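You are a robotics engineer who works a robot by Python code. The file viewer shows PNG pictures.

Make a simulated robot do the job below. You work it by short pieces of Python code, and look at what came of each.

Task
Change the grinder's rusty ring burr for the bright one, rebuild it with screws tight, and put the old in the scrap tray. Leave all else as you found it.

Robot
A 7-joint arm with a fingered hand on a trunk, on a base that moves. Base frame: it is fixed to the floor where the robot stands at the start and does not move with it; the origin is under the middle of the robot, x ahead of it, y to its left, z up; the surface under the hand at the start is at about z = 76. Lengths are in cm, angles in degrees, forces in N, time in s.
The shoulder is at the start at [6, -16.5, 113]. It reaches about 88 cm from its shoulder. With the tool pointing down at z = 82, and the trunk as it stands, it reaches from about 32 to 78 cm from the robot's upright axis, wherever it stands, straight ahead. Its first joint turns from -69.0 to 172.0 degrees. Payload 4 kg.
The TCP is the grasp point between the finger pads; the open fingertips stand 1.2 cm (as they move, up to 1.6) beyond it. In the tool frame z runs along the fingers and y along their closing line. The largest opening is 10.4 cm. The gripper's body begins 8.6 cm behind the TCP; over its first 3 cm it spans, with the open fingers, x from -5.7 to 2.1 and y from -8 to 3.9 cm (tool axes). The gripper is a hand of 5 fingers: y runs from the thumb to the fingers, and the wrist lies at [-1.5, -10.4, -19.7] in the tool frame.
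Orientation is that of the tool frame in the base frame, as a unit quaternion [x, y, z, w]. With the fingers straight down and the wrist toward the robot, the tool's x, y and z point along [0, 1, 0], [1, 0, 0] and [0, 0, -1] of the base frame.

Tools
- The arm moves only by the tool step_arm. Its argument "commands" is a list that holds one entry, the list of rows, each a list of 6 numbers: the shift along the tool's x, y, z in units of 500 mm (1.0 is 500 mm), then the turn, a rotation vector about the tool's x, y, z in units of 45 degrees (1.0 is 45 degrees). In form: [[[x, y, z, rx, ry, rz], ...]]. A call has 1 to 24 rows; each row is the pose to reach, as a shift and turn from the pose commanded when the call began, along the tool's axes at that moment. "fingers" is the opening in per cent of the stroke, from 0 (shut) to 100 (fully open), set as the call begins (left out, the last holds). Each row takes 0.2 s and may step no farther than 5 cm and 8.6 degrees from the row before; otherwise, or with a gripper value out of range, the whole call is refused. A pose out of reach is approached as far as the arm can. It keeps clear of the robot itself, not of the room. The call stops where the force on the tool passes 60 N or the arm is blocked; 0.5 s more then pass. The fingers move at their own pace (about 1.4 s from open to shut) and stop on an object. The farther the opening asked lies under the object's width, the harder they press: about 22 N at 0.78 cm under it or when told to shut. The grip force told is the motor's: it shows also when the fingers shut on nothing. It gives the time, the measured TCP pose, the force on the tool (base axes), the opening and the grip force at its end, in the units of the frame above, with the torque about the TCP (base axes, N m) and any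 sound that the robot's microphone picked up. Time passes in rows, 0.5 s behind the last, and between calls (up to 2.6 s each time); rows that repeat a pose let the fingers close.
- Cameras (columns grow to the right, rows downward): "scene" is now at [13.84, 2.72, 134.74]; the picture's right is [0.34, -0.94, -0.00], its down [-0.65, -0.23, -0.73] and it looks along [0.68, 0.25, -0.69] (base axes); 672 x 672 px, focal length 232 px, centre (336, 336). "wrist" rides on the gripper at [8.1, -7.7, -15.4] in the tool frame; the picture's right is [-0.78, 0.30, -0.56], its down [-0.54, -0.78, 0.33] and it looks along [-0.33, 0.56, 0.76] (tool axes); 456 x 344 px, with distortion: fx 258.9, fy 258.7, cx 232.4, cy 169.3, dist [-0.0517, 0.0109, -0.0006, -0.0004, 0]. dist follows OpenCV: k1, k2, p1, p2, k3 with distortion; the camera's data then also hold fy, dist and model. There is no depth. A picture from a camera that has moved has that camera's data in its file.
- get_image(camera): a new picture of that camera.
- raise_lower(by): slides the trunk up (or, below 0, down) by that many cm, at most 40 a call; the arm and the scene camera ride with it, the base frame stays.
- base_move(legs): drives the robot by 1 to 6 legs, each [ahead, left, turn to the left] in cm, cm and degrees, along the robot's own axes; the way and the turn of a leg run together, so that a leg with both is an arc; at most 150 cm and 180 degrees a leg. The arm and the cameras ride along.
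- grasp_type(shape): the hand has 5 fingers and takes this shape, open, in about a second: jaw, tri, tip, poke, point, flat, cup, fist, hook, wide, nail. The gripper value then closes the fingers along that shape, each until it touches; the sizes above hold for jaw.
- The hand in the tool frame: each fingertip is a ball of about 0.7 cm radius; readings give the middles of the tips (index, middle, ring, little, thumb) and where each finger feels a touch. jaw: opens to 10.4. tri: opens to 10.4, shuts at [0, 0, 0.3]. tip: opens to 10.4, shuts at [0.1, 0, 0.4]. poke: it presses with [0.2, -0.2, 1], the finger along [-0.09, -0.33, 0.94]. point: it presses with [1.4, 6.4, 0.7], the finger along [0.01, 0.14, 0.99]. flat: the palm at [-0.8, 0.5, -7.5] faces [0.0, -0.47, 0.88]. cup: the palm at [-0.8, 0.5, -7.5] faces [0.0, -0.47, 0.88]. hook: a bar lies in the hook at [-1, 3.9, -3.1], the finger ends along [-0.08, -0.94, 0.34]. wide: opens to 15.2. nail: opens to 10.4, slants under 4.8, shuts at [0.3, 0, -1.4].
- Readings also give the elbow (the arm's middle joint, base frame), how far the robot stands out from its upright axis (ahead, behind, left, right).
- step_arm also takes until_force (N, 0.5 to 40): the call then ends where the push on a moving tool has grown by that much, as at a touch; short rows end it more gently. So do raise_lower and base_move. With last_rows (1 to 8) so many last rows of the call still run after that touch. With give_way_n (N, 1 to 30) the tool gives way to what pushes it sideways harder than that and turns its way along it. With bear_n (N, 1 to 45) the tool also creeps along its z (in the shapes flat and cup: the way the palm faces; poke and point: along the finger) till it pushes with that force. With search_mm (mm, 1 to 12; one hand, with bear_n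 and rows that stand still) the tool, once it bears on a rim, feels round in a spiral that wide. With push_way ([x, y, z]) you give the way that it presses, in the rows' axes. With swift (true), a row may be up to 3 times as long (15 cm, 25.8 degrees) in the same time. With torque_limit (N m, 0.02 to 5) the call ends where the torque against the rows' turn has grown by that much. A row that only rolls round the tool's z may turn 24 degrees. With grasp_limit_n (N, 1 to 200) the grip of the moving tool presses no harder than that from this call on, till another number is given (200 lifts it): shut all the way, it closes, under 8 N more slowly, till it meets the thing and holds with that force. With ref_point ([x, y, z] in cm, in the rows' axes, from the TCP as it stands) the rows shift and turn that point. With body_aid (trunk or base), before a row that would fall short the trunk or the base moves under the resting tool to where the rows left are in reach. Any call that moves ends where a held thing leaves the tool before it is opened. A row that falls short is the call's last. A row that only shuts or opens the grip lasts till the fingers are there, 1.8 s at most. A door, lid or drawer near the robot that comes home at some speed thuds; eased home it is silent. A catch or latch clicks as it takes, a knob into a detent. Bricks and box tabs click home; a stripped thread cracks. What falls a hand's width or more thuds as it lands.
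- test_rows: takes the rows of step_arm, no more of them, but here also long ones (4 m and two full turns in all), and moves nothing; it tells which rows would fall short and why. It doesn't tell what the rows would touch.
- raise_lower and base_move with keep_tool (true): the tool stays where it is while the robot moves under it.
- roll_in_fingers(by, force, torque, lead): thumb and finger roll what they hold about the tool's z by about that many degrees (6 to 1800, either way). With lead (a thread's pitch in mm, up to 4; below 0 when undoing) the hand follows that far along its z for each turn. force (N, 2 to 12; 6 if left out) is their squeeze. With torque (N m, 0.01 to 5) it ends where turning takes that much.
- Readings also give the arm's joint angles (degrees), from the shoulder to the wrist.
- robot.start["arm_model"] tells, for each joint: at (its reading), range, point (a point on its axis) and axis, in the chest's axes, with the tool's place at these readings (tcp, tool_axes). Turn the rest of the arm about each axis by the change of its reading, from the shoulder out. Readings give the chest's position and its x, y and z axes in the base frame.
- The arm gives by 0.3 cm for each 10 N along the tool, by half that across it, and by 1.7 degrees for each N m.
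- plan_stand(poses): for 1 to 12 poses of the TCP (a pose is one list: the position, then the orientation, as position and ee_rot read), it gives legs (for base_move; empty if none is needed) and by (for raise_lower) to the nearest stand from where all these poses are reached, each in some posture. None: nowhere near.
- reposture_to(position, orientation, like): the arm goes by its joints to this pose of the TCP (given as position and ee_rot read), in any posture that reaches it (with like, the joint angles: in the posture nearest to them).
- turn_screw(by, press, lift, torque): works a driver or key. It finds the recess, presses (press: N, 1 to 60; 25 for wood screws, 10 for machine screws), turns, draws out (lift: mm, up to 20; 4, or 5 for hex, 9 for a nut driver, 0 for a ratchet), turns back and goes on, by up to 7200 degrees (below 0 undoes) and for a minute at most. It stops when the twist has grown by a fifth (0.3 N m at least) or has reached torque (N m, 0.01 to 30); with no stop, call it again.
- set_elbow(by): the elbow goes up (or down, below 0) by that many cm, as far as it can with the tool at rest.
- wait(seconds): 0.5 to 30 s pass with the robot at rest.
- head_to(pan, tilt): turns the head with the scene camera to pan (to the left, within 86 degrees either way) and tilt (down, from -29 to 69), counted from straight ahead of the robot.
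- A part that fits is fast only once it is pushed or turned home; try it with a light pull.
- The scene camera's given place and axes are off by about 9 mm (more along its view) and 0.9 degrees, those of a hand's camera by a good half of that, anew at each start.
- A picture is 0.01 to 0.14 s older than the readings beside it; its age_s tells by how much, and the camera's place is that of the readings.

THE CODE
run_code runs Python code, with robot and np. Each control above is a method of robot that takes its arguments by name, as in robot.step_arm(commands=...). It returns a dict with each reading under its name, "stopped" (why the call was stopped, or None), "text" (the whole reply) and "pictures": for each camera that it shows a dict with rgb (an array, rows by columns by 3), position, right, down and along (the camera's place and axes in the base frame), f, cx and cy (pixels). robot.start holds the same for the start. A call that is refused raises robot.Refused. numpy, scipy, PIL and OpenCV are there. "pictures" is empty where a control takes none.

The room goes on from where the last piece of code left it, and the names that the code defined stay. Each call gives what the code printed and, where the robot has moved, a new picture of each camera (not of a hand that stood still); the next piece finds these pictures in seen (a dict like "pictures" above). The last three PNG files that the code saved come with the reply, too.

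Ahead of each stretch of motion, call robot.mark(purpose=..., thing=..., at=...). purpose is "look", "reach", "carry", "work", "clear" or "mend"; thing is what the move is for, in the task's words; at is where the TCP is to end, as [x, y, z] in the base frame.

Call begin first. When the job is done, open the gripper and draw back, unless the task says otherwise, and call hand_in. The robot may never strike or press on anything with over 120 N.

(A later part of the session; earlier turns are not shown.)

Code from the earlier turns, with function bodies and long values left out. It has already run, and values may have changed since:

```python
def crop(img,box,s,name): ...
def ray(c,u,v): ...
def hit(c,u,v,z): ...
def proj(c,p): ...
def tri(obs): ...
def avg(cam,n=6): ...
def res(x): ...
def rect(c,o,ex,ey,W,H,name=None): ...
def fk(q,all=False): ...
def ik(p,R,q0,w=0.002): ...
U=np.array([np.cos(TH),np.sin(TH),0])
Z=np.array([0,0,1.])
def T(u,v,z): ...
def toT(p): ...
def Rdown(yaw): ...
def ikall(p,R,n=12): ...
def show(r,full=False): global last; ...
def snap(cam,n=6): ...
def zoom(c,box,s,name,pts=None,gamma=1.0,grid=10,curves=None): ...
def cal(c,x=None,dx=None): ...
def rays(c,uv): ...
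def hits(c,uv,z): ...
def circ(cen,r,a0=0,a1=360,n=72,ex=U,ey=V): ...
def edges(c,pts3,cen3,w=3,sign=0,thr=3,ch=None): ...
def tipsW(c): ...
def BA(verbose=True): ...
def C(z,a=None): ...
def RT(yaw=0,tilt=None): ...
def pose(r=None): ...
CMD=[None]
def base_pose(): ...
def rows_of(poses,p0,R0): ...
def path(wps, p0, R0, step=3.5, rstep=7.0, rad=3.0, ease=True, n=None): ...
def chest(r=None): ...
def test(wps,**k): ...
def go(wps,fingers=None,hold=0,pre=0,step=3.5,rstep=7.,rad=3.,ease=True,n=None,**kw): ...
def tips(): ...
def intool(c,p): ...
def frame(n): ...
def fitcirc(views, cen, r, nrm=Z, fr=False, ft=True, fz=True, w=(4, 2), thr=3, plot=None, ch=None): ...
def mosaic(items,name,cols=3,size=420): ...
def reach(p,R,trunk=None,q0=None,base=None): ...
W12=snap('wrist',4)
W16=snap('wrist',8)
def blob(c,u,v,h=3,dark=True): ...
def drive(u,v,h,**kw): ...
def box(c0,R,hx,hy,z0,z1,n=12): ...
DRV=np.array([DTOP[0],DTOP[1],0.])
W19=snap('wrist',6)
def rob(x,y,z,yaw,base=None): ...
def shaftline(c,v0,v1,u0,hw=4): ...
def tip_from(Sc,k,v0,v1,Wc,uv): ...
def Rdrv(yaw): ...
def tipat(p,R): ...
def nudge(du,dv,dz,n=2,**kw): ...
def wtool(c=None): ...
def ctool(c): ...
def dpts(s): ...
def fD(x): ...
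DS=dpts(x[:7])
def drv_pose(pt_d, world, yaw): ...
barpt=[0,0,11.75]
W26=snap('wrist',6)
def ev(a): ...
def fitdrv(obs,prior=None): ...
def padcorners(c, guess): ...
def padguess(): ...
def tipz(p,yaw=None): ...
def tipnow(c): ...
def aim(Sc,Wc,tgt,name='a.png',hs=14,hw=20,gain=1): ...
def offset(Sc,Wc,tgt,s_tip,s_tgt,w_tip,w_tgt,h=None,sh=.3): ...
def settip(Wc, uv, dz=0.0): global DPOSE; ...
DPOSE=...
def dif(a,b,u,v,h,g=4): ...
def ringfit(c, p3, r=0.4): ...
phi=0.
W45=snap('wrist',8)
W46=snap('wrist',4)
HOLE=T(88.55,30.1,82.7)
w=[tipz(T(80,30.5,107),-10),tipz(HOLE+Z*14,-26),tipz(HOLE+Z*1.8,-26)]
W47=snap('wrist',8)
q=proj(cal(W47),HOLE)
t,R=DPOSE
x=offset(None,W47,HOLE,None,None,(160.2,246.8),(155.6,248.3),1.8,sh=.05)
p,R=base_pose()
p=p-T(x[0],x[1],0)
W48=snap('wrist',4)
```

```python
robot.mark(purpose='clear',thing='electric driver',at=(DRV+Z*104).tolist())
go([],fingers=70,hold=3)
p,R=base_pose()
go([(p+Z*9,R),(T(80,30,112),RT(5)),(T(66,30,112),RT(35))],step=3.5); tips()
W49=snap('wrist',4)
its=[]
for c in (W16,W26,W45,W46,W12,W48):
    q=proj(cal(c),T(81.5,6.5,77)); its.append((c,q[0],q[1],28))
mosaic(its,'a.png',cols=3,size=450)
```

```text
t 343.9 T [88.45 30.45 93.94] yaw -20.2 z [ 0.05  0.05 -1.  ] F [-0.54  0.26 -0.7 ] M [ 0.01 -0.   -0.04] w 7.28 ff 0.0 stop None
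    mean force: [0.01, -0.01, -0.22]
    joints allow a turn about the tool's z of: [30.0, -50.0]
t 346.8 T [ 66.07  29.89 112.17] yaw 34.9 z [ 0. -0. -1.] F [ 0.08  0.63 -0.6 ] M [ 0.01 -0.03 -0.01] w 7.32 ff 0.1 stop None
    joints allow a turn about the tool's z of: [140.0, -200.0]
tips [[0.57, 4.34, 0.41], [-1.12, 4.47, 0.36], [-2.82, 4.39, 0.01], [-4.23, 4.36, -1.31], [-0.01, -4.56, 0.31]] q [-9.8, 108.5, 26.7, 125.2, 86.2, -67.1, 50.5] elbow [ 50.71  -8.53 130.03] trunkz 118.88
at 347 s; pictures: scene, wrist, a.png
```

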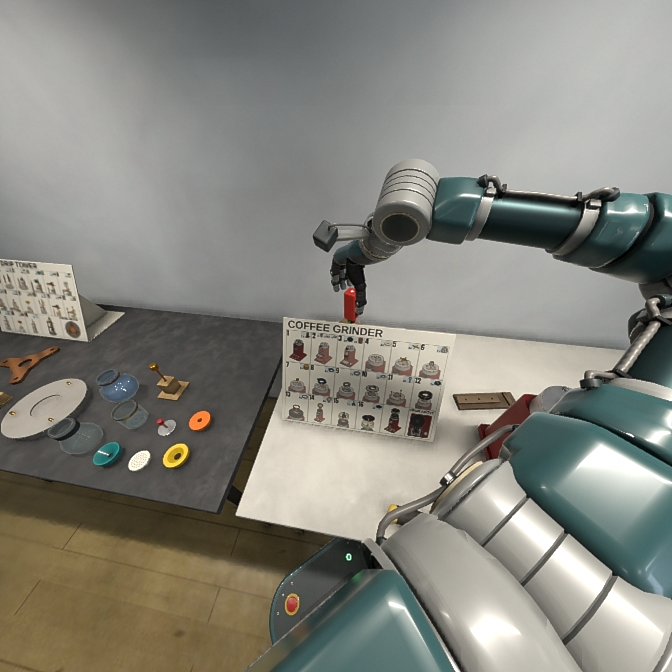

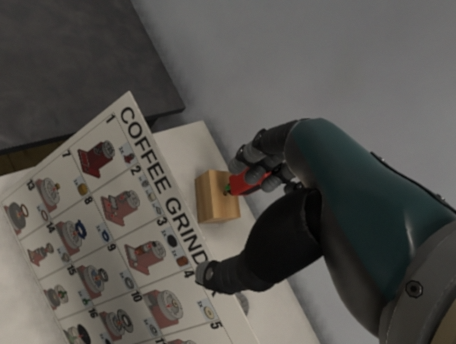

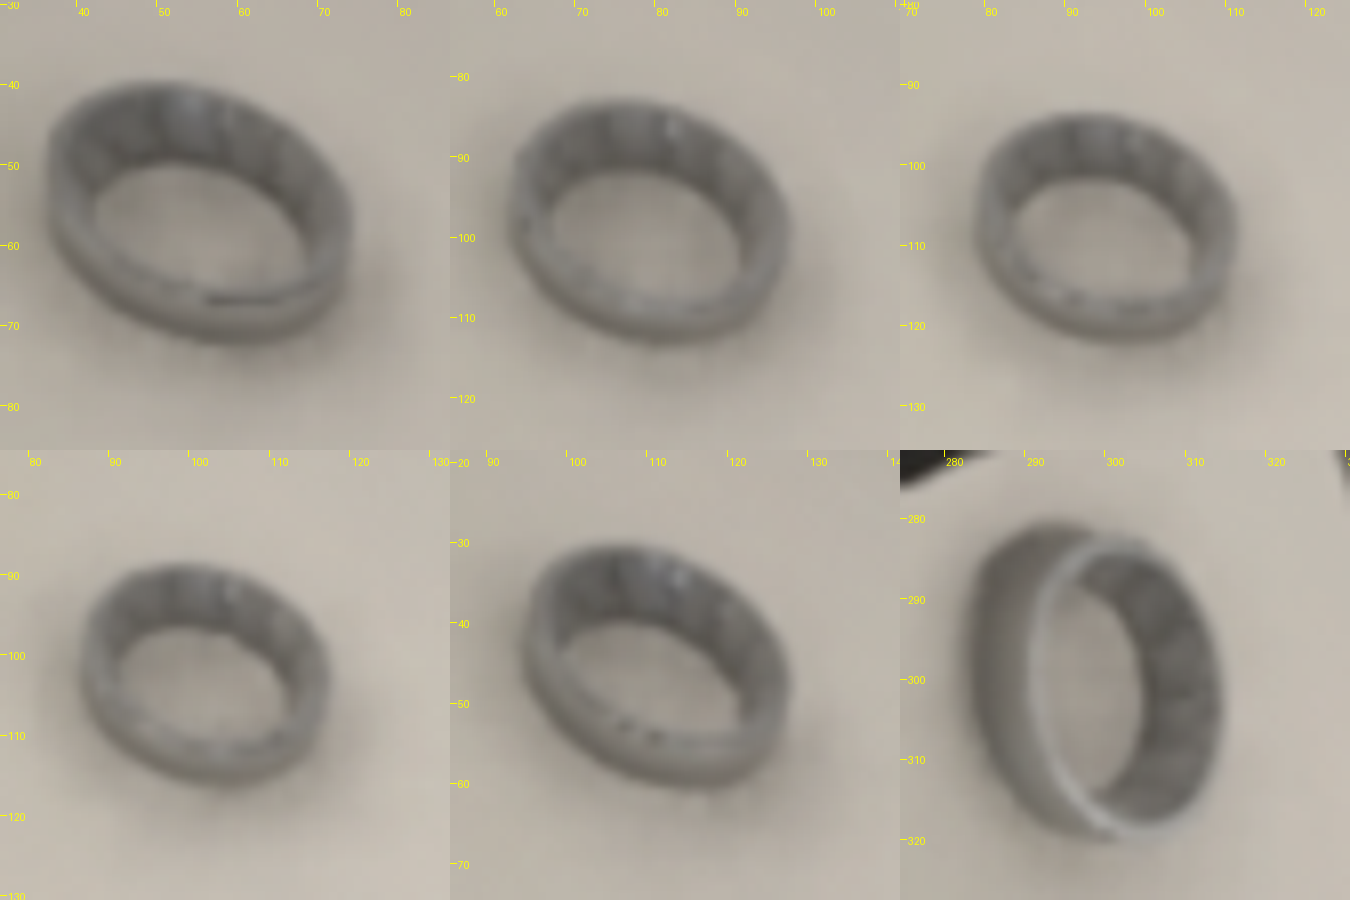

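```python
def az(c,p): d=toT(p-cal(c)['position']); return np.degrees(np.arctan2(d[1],d[0]))
b0=T(81.6,6.4,77.6); vs=(W16,W26,W45,W46,W12,W48,W19)
for it in range(2):
    bt,_,rb=fitcirc([(c,[(az(c,b0)-75,az(c,b0)+75)],1) for c in vs],b0,2.75,fr=True,ft=False,w=(4,2)); b0=bt
bb,_,rb2=fitcirc([(c,[(az(c,b0)+105,az(c,b0)+255)],1) for c in vs],bt-Z*1.6,rb,fr=True,ft=False,w=(3,2))
bi,_,rb3=fitcirc([(c,[(az(c,b0)-60,az(c,b0)+60)],-1) for c in vs],bb,2.1,fr=True,ft=False,w=(3,2))
its=[]
for c in (W16,W48,W19):
    q=proj(cal(c),bt); its.append((c,q[0],q[1],28,None,[proj(cal(c),circ(a,r_,n=40)) for a,r_ in((bt,rb),(bb,rb2),(bi,rb3))]))
mosaic(its,'a.png',cols=3,size=450)
BURR=np.array([bt[0],bt[1],0])
qA=np.array([-25,125,35,115,90,-55,60.])
for base in [(9,6,10),(11,4,15),(12,0,20),(12,6,25),(13,8,30)]:
  for tz in (110,):
    s=str(base)+' %d'%tz
    for nm,p,yw in (('plate',C(101),35),('put',T(56,-40,77.5),35),('tray',T(72,-56,78),-30),('burr60',BURR+Z*77.3,60),('burr90',BURR+Z*77.3,90)):
        e,q,el,wr=reach(p,RT(yw),tz,qA,base); s+='  %s %.1f'%(nm,e)
        if nm[:4]=='burr': s+=' %s el%s'%(q.round().astype(int).tolist(),el.round().astype(int).tolist())
    print(s)
```

```text
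circle [81.27  7.07 77.76] tilt [-0. -0.] r 2.68 n [37, 37, 37, 37, 37, 7, 9] med res 0.21
circle [81.6   7.21 77.47] tilt [-0.  0.] r 2.61 n [37, 37, 37, 37, 37, 37, 31] med res 0.29
circle [81.6   7.19 76.08] tilt [ 0. -0.] r 2.85 n [37, 37, 37, 37, 37, 37, 21] med res 0.45
circle [81.52  7.18 76.12] tilt [-0.  0.] r 1.74 n [30, 30, 30, 30, 30, 29, 30] med res 0.27
(9, 6, 10) 110  plate 0.0  put 0.0  tray 0.0  burr60 11.2 [-64, 145, 31, 86, 161, -15, -56] el[47, -23, 121]  burr90 13.8 [-64, 145, 31, 82, -6, 31, 87] el[47, -23, 121]
(11, 4, 15) 110  plate 0.0  put 0.0  tray 0.0  burr60 7.9 [-64, 145, 28, 85, 162, -14, -53] el[51, -21, 121]  burr90 10.5 [-64, 145, 27, 80, -1, 32, 86] el[51, -21, 121]
(12, 0, 20) 110  plate 0.0  put 0.0  tray 0.0  burr60 6.3 [-64, 145, 26, 85, 162, -12, -50] el[54, -22, 121]  burr90 8.8 [-64, 145, 25, 80, 2, 31, 87] el[54, -22, 121]
(12, 6, 25) 110  plate 0.0  put 0.0  tray 0.0  burr60 1.5 [-64, 145, 11, 78, 26, 20, 90] el[56, -13, 121]  burr90 4.6 [-64, 145, 11, 73, 19, 40, 72] el[56, -13, 121]
(13, 8, 30) 110  plate 0.0  put 0.0  tray 0.0  burr60 0.6 [-64, 127, 22, 82, 162, -19, -59] el[57, -16, 118]  burr90 2.0 [-64, 144, 0, 70, 31, 46, 64] el[58, -8, 120]
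at 347 s; pictures: a.png
```

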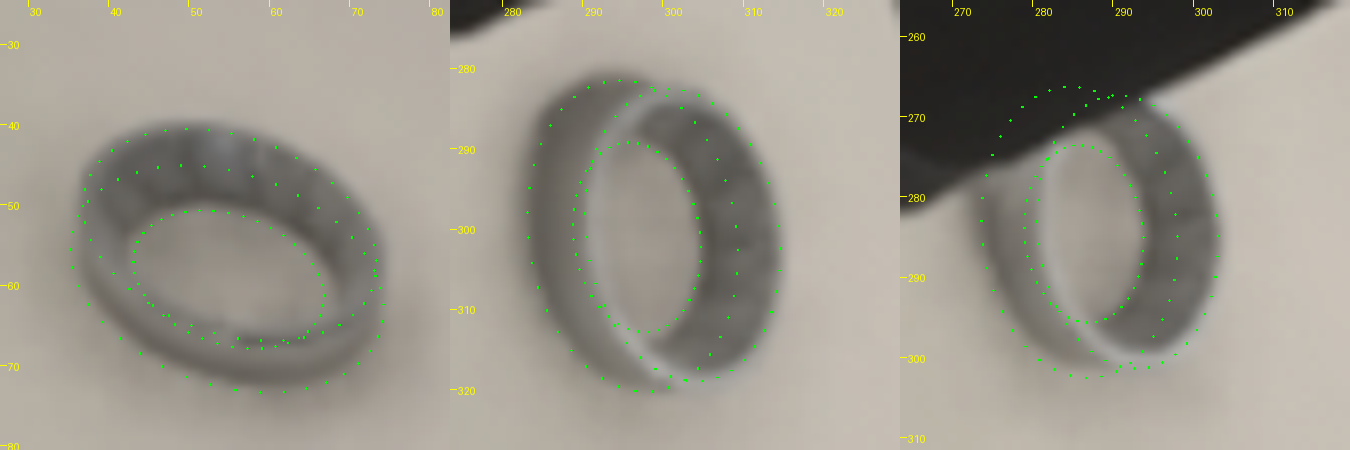

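```python
robot.mark(purpose='reach',thing='top plate',at=C(101).tolist())
drive(9,6,10)
show(robot.grasp_type(shape='tri')); CMD[0]=None
Rp=RT(35)
go([(C(108)+U*1.5,RT(27)),(C(104),Rp)],fingers=76,step=2.5); tips()
S50=snap('scene',8);W50=snap('wrist',8)
cg,_,rg=fitcirc([(S50,[(0,360)],-1),(W50,[(0,360)],-1)],C(101.8),2.93,ft=False,ch=[1,0,-1],w=(4,1.5))
print(intool(W50,cg))
mosaic([(S50,361,345,32,None,[proj(cal(S50),circ(C(99.8),3.0))]),(W50,215,215,85,None,[proj(cal(W50),circ(C(99.8),3.0))])],'a.png',cols=2,size=780)
```

```text
t 349.1 T [ 59.15 -13.87 112.19] yaw 6.3 z [ 0. -0. -1.] F [0.57 0.5  0.7 ] M [-0.    0.01  0.02] w 7.32 ff 0.0 stop None
base [9.55 5.91] 10.5
t 350.0 T [ 59.15 -13.84 112.19] yaw 6.3 z [ 0. -0. -1.] F [ 0.33 -0.71 -0.3 ] M [-0.   -0.01 -0.01] w 10.27 ff 0.2 stop None
t 351.8 T [ 53.02 -14.73 103.84] yaw 35.0 z [ 0.  0. -1.] F [-0.59  0.17  0.2 ] M [-0.01  0.02  0.01] w 7.9 ff 0.2 stop None
    joints allow a turn about the tool's z of: [150.0, -40.0]
tips [[0.9, 4.6, 0.4], [-0.88, 4.6, 0.44], [-2.57, -0.73, -5.53], [-3.56, -0.8, -6.2], [0.01, -4.67, 0.27]] q [-6.2, 71.1, 28.0, 132.8, 82.5, -81.8, 10.9] elbow [ 24.58 -40.96 108.65] trunkz 118.98
circle [ 53.34 -14.93 101.66] tilt [-0.  0.] r 2.93 n [75, 90] med res 0.31
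[-0.35  0.14  2.17]
at 352 s; pictures: scene, wrist, a.png
```

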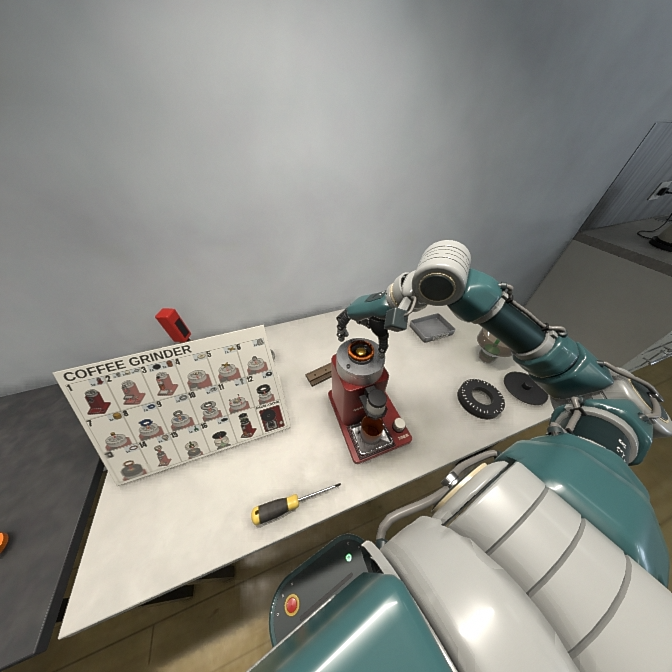

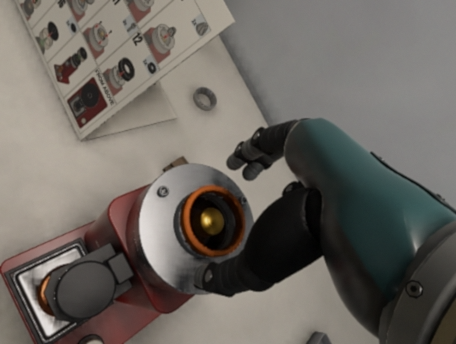

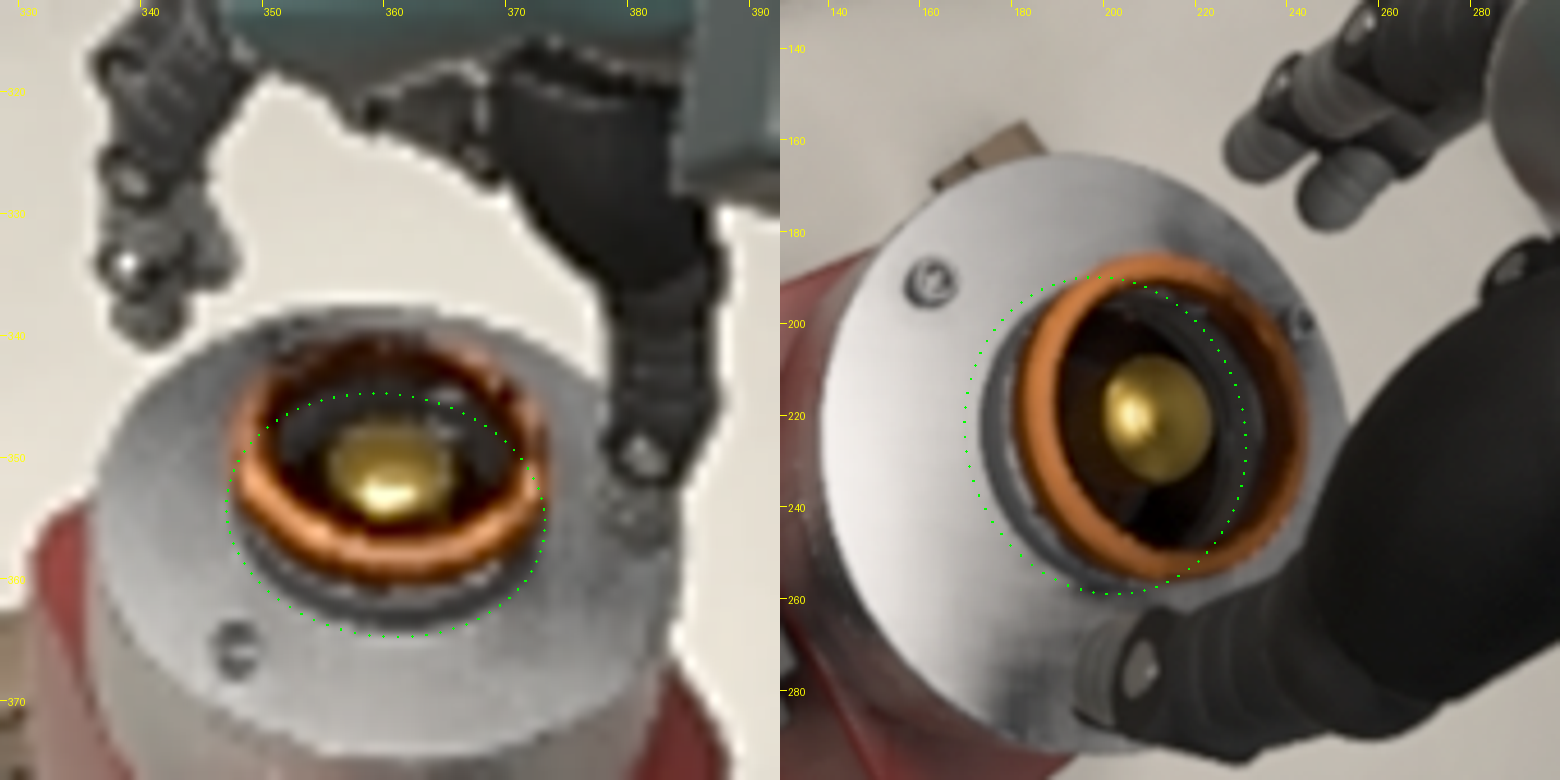

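```python
p,R=base_pose()
go([(p+T(.2,-.13,-2.8),R)],fingers=68,n=3)
go([],fingers=0,hold=6,grasp_limit_n=200); tips()
PLGRIP=pose(); W51=snap('wrist',8);S51=snap('scene',8)
mosaic([(S51,361,345,32),(W51,215,205,85)],'a.png',cols=2,size=780)
```

```text
t 352.8 T [ 53.34 -14.88 101.19] yaw 35.0 z [ 0.01  0.01 -1.  ] F [-0.44 -0.46  4.  ] M [-0.05 -0.06 -0.01] w 6.94 ff 0.0 stop None
    touch: [-, [-1.23, 4.09, 1.25], -, -, [0.45, -4.66, 1.08]]
    joints allow a turn about the tool's z of: [70.0, -200.0]
t 354.5 T [ 53.3  -14.92 101.25] yaw 35.0 z [-0.  0. -1.] F [-0.31  0.04  5.  ] M [-0.06  0.14 -0.01] w 4.76 ff 21.7 stop None
    mean force: [-0.05, -0.35, 4.45]
    touch: [[0.78, 2.7, 0.39], [-0.78, 2.53, 0.33], -, -, [0.09, -3.16, 0.37]]
    joints allow a turn about the tool's z of: [70.0, -200.0]
tips [[0.9, 3.08, 0.41], [-0.81, 3.02, 0.31], [-2.38, -0.68, -5.95], [-3.56, -0.79, -6.65], [-0.06, -3.51, 0.35]] q [-9.0, 67.7, 26.9, 132.6, 78.5, -80.4, 8.4] elbow [ 23.74 -40.34 106.58] trunkz 118.88
at 354 s; pictures: scene, wrist, a.png
```

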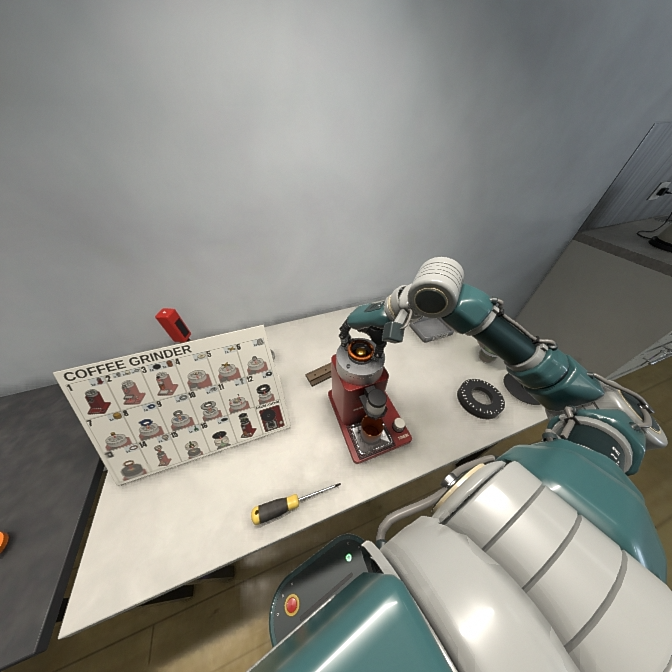

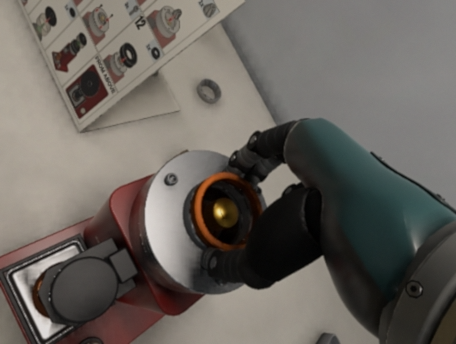

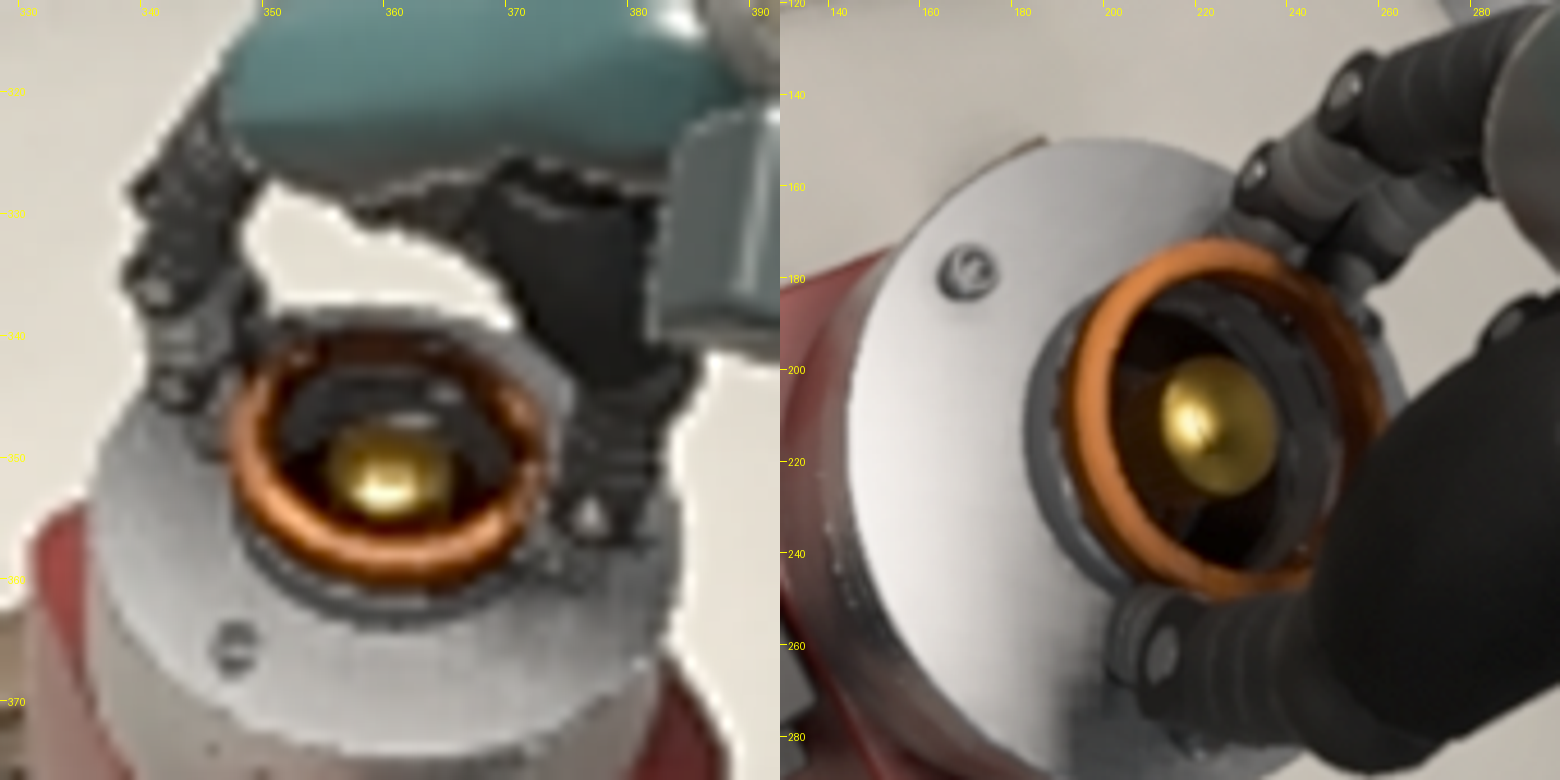

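```python
robot.mark(purpose='carry',thing='top plate',at=T(56,-40,78).tolist())
p,R=base_pose()
go([(p+Z*3,R)],n=10,ease=False,until_force=16); tips()
W52=snap('wrist',8);S52=snap('scene',8)
mosaic([(S52,361,350,36),(W52,205,215,90)],'a.png',cols=2,size=780)
```

```text
t 356.8 T [ 53.2  -14.96 104.26] yaw 34.9 z [-0.  0. -1.] F [-0.31 -0.19 -1.7 ] M [ 0.   -0.02 -0.01] w 3.97 ff 21.9 stop None
    touch: [[0.73, 2.61, 0.46], [-0.62, 2.56, 0.96], -, -, [-0.11, -3.01, 0.29]]
    joints allow a turn about the tool's z of: [150.0, -40.0]
tips [[0.89, 2.85, 0.46], [-0.96, 2.64, 0.44], [-2.52, -0.52, -6.53], [-3.62, -0.43, -6.95], [-0.12, -3.12, 0.35]] q [-5.4, 71.7, 27.8, 132.2, 83.0, -81.9, 10.7] elbow [ 24.83 -40.77 108.52] trunkz 118.87
at 357 s; pictures: scene, wrist, a.png
```

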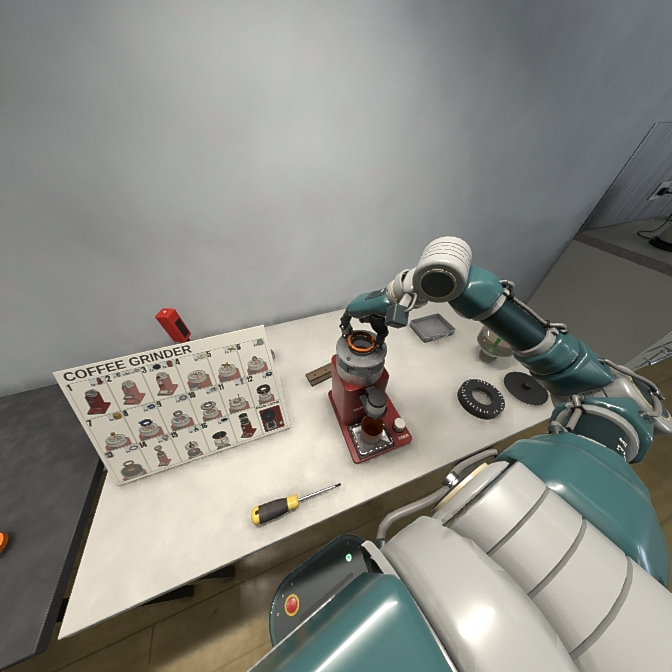

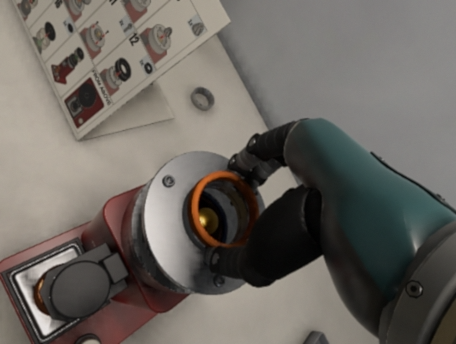

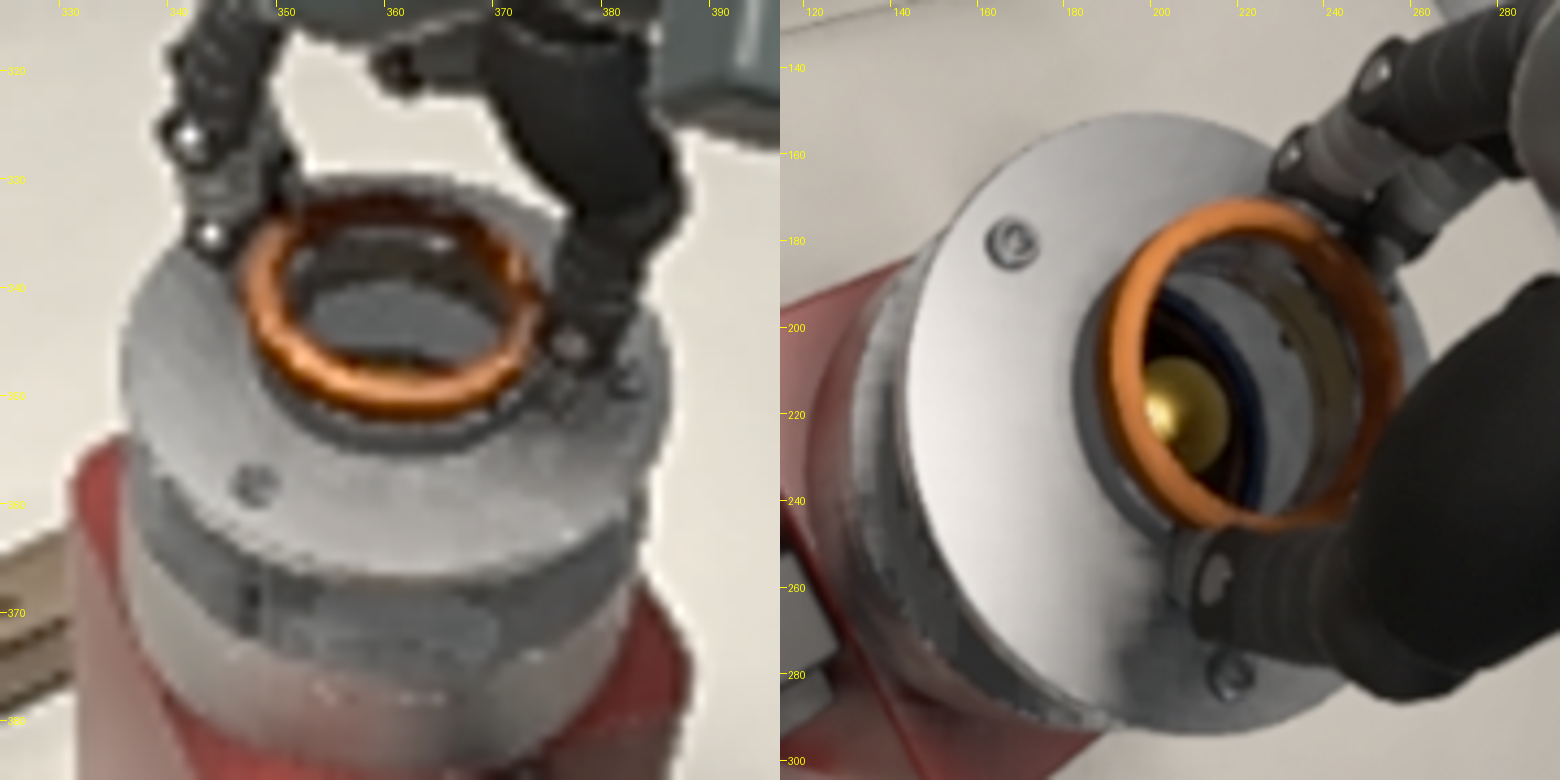

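```python
pc_,pn,pr=fitcirc([(S52,[(-130,-60),(60,90)],0),(W52,[(45,110),(150,290)],0)],C(102.5),5.62,w=(4,2,1.5),plot='a.png')
gc_,gn,gr=fitcirc([(S52,[(0,360)],-1),(W52,[(0,360)],-1)],C(104.6),2.93,ch=[1,0,-1],w=(5,2,1.5),plot='b.png')
print(intool(W52,pc_),intool(W52,gc_),'gasket above plate',(gc_-pc_)@pn, 'lateral',toT((gc_-pc_)-pn*((gc_-pc_)@pn)))
r=robot.get_image(camera='wrist'); print(abs(r['pictures']['wrist']['rgb'].astype(float)-W52['rgb']).mean())
```

```text
circle [ 53.14 -14.78 102.85] tilt [2.6 0.1] r 5.62 n [23, 43] med res 0.12
circle [ 53.33 -14.62 104.51] tilt [-2.8 -1.5] r 2.93 n [66, 68] med res 0.28
[0.18 0.05 1.41] [ 0.2   0.3  -0.25] gasket above plate 1.6685905761573494 lateral [ 0.12  0.16 -0.01]
9.146957449340405
at 357 s; pictures: a.png, b.png
```

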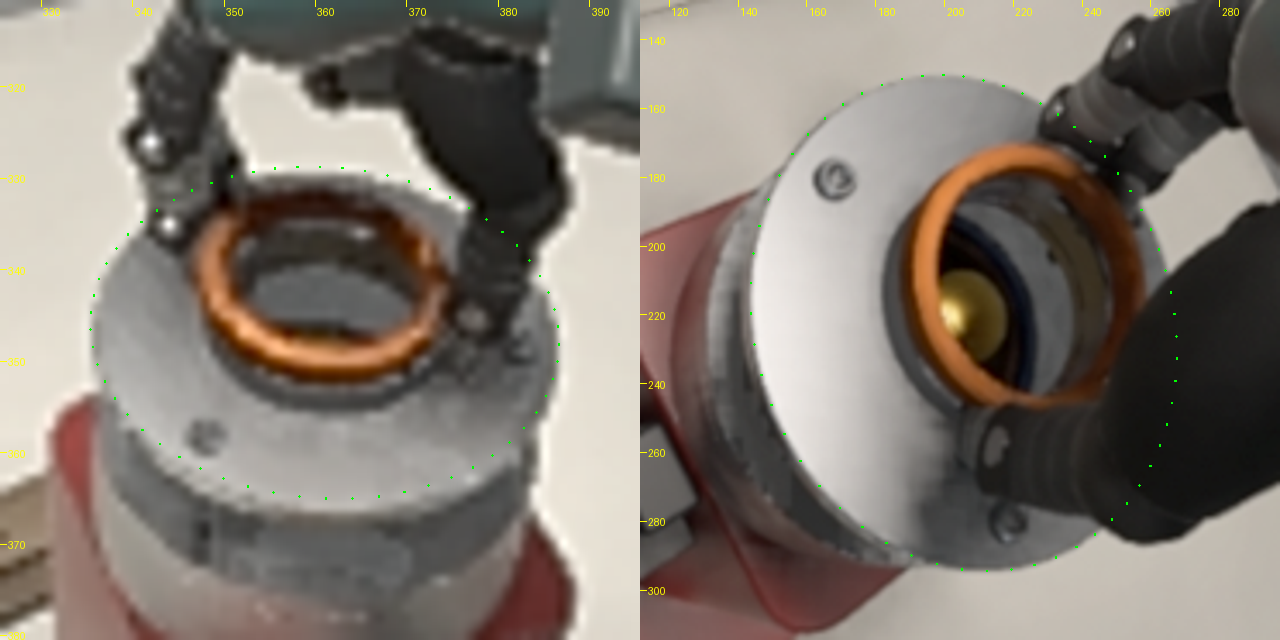

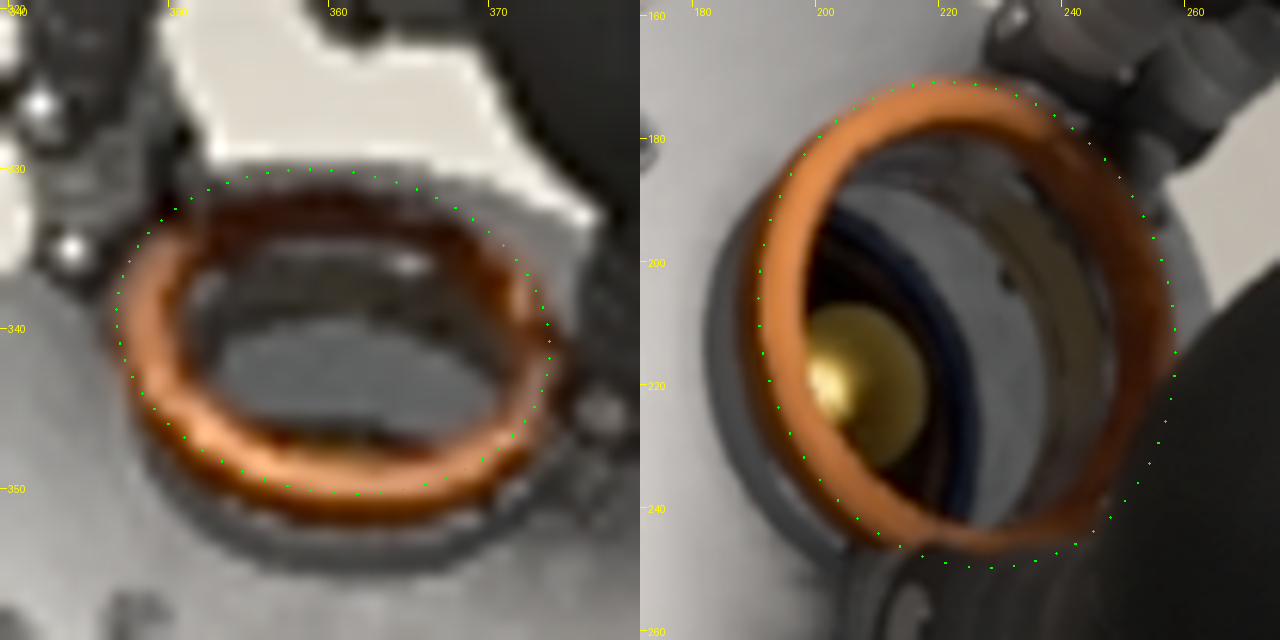

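```python
PLP=T(57,-40,0)
p,R=base_pose()
w=[(p+Z*2.5,R),(T(54.5,-31,106),R),(T(57,-40,98),R),(PLP+Z*90,R)]
test(w,step=2.2)
go(w,step=2.2); tips()
show(robot.raise_lower(by=-9)); CMD[0]=None
W53=snap('wrist',6);S53=snap('scene',8)
q=proj(cal(S53),S53['tcp']-Z*1.4)
mosaic([(S53,q[0],q[1],26),(W53,205,215,90)],'a.png',cols=2,size=700)
q=proj(cal(S53),C(99)); mosaic([(S53,q[0],q[1],32)],'b.png',cols=1,size=900)
```

```text
20 every row is in reach
fingertips at the last pose, as now bent (base frame): [[69.3, -8.9, 89.6], [70.8, -9.9, 89.6], [70.6, -13.4, 96.5], [71.5, -14.0, 97.0], [67.2, -14.5, 89.7]]
t 361.4 T [ 57.03 -40.14  89.96] yaw 34.9 z [-0.  0. -1.] F [ 0.34  0.72 -2.1 ] M [-0.04 -0.01  0.03] w 3.97 ff 22.4 stop None
    touch: [[0.83, 2.64, 0.43], [-0.61, 2.5, 0.86], -, -, [-0.13, -2.98, 0.3]]
    joints allow a turn about the tool's z of: [120.0, -130.0]
tips [[0.89, 2.85, 0.46], [-0.96, 2.64, 0.44], [-2.51, -0.38, -6.52], [-3.62, -0.43, -6.95], [-0.12, -3.12, 0.35]] q [-12.4, 52.8, 42.2, 89.6, 78.5, -86.1, -46.6] elbow [ 20.34 -37.13  99.5 ] trunkz 118.87
t 363.0 T [ 56.9  -40.03  81.08] yaw 35.0 z [-0.  0. -1.] F [-0.21 -0.45 -1.5 ] M [0.02 0.   0.  ] w 3.97 ff 22.1 stop None
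    touch: [[0.76, 2.57, 0.38], [-0.58, 2.6, 0.93], -, -, [-0.07, -3.04, 0.27]]
at 363 s; pictures: scene, wrist, a.png, b.png
```

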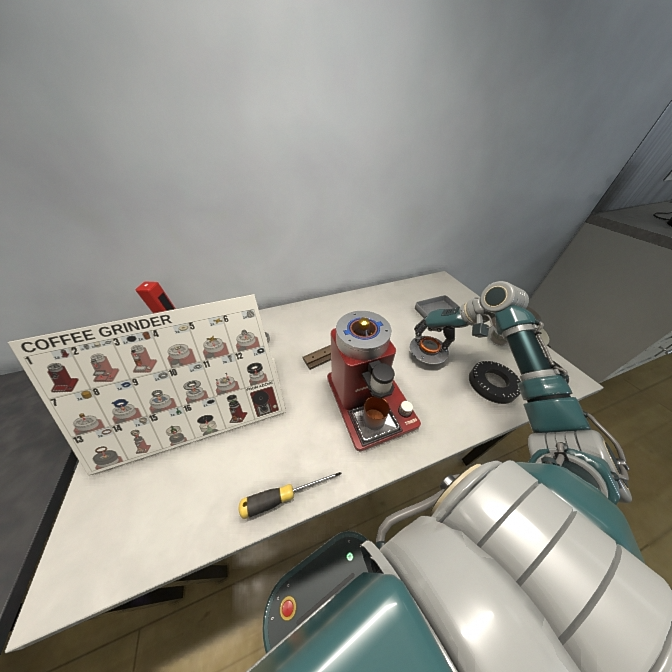

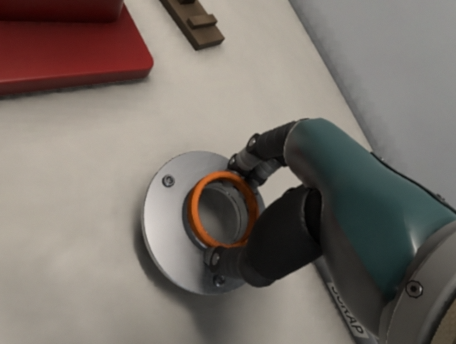

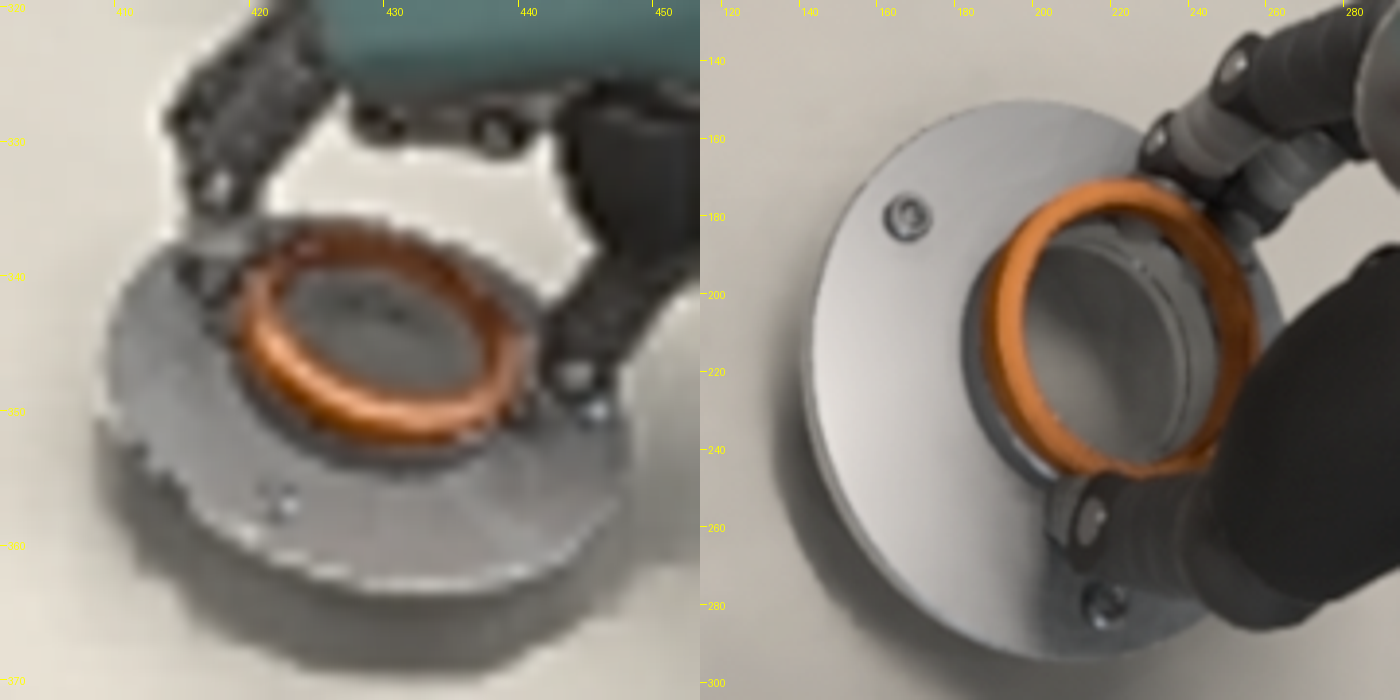

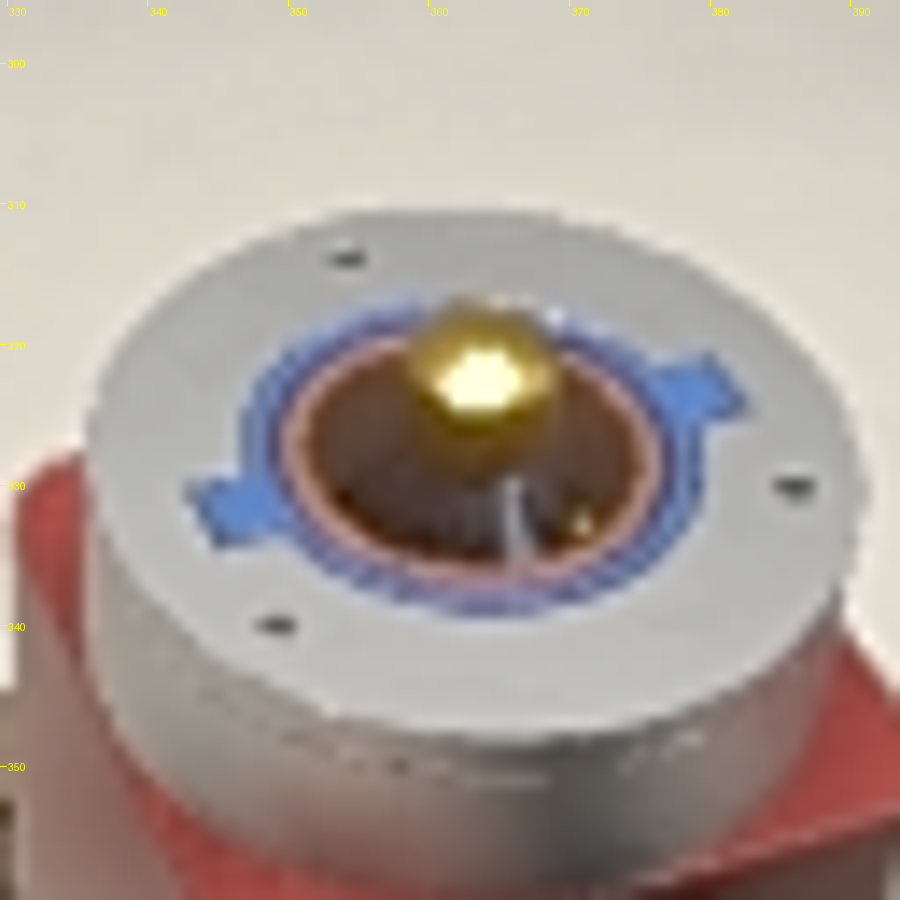

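```python
p,R=base_pose()
go([(np.array([p[0],p[1],79.3]),R)],n=2)
go([(np.array([p[0],p[1],77.0]),R)],n=10,ease=False,until_force=3.5); tips()
W54=snap('wrist',6);S54=snap('scene',8)
q=proj(cal(S54),S54['tcp']-Z*1.4)
mosaic([(S54,q[0],q[1],26),(W54,205,215,90)],'a.png',cols=2,size=700)
```

```text
t 363.9 T [ 57.04 -39.96  79.23] yaw 34.9 z [-0.  0. -1.] F [ 1.21 -0.02 -2.5 ] M [-0.03 -0.02  0.04] w 4.02 ff 22.3 stop None
    touch: [[0.78, 2.58, 0.43], [-0.61, 2.5, 0.96], -, -, [-0.12, -2.97, 0.3]]
    joints allow a turn about the tool's z of: [120.0, -130.0]
t 366.2 T [ 57.18 -40.03  77.7 ] yaw 34.9 z [-0.    0.01 -1.  ] F [-0.11 -0.94  0.2 ] M [ 0.08 -0.04  0.01] w 4.02 ff 21.8 stop stopped in row 9: the force on the tool changed by as much as was asked; the commanded pose now lies on the row's line, as far along as the tool got
    touch: [[0.78, 2.66, 0.44], [-0.56, 2.56, 0.95], -, -, [0.03, -3.0, 0.25]]
    joints allow a turn about the tool's z of: [130.0, -130.0]
    stopped in row 9: the force on the tool changed by as much as was asked; the commanded pose now lies on the row's line, as far along as the tool got
tips [[0.89, 2.85, 0.46], [-0.88, 2.78, 0.29], [-2.51, -0.38, -6.52], [-3.62, -0.43, -6.95], [-0.04, -3.16, 0.23]] q [-13.0, 51.1, 40.0, 87.5, 77.9, -82.7, -49.5] elbow [ 19.87 -36.58  89.87] trunkz 109.81
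at 366 s; pictures: scene, wrist, a.png
```

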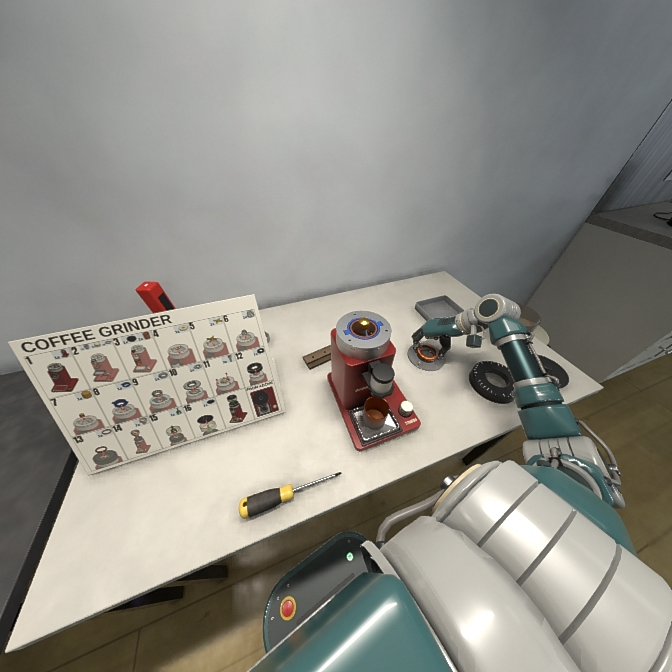

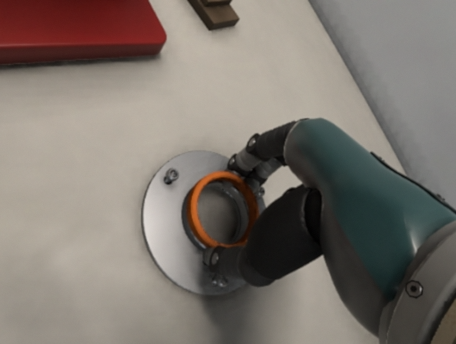

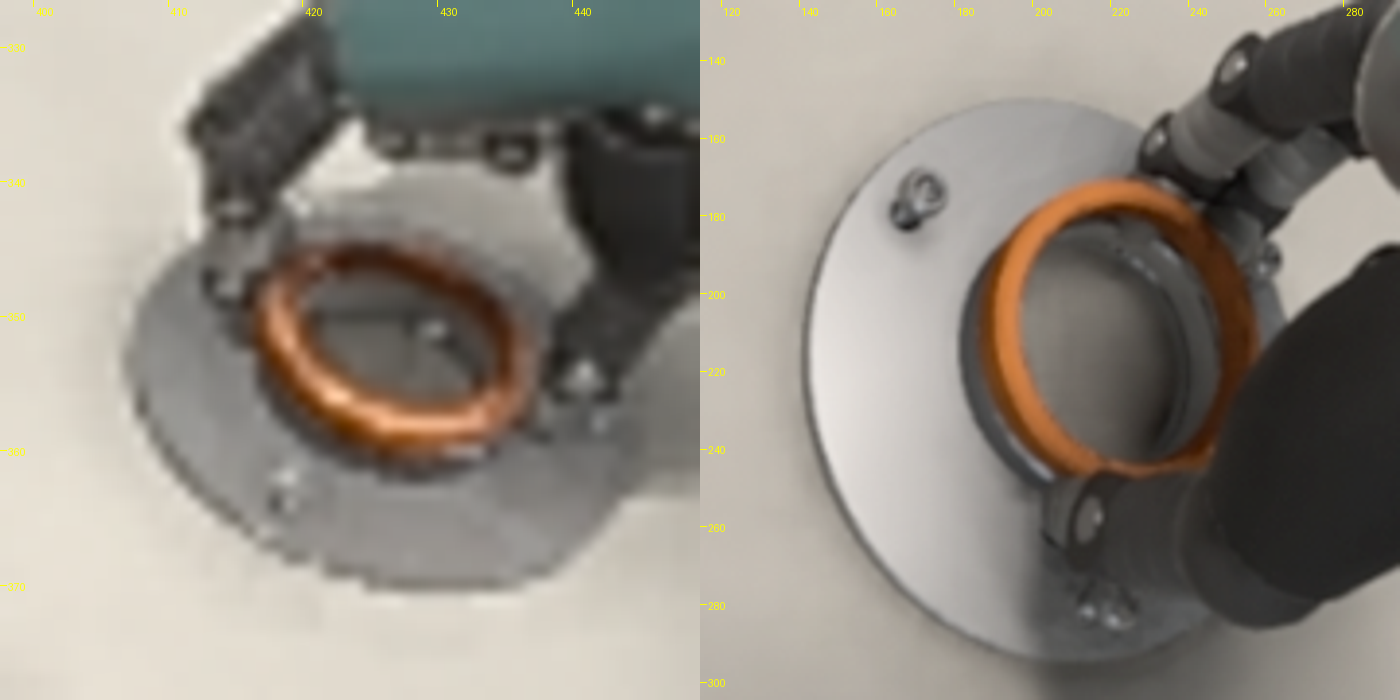

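```python
PLPUT=pose()
robot.mark(purpose='clear',thing='top plate',at=(PLP+Z*84).tolist())
go([],fingers=64,hold=3); tips()
W55=snap('wrist',6)
robot.mark(purpose='reach',thing='rusty ring burr',at=C(100.5).tolist())
p,R=base_pose()
go([(p+Z*7,R),(T(57,-38,100),RT(20)),(T(58,-28,105),RT(5)),(T(58.5,-20.5,103.5),RT(0))],step=3.5); tips()
W56=snap('wrist',10);S56=snap('scene',10)
q=proj(cal(W56),C(99.4)); q2=proj(cal(S56),PLP+Z*77)
mosaic([(W56,q[0],min(q[1],344-85),85)],'a.png',cols=1,size=1190)
mosaic([(W55,205,215,90),(S56,q2[0],q2[1],26)],'b.png',cols=2,size=650)
```

```text
t 368.5 T [ 57.19 -39.98  77.66] yaw 34.9 z [-0.  0. -1.] F [ 0.41 -0.3  -0.7 ] M [ 0.02 -0.01 -0.04] w 6.53 ff 0.1 stop None
    mean force: [0.0, -0.01, 0.31]
    joints allow a turn about the tool's z of: [130.0, -130.0]
tips [[0.91, 4.05, 0.46], [-0.85, 4.04, 0.31], [-2.51, -0.62, -5.56], [-3.56, -0.74, -6.17], [-0.02, -4.22, 0.26]] q [-13.0, 51.1, 39.9, 87.5, 77.8, -82.7, -49.5] elbow [ 19.87 -36.58  89.87] trunkz 109.82
t 371.7 T [ 58.32 -20.37 103.36] yaw 0.2 z [ 0.   -0.01 -1.  ] F [-0.43 -0.9   0.  ] M [-0.    0.01  0.  ] w 6.53 ff 0.0 stop None
    joints allow a turn about the tool's z of: [150.0, -200.0]
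tips [[0.91, 4.05, 0.46], [-0.85, 4.04, 0.31], [-2.51, -0.62, -5.56], [-3.56, -0.74, -6.17], [-0.02, -4.22, 0.26]] q [-6.8, 92.4, 32.3, 123.9, 79.8, -83.7, 44.1] elbow [ 26.07 -42.3  112.31] trunkz 109.92
at 372 s; pictures: scene, wrist, a.png, b.png
```

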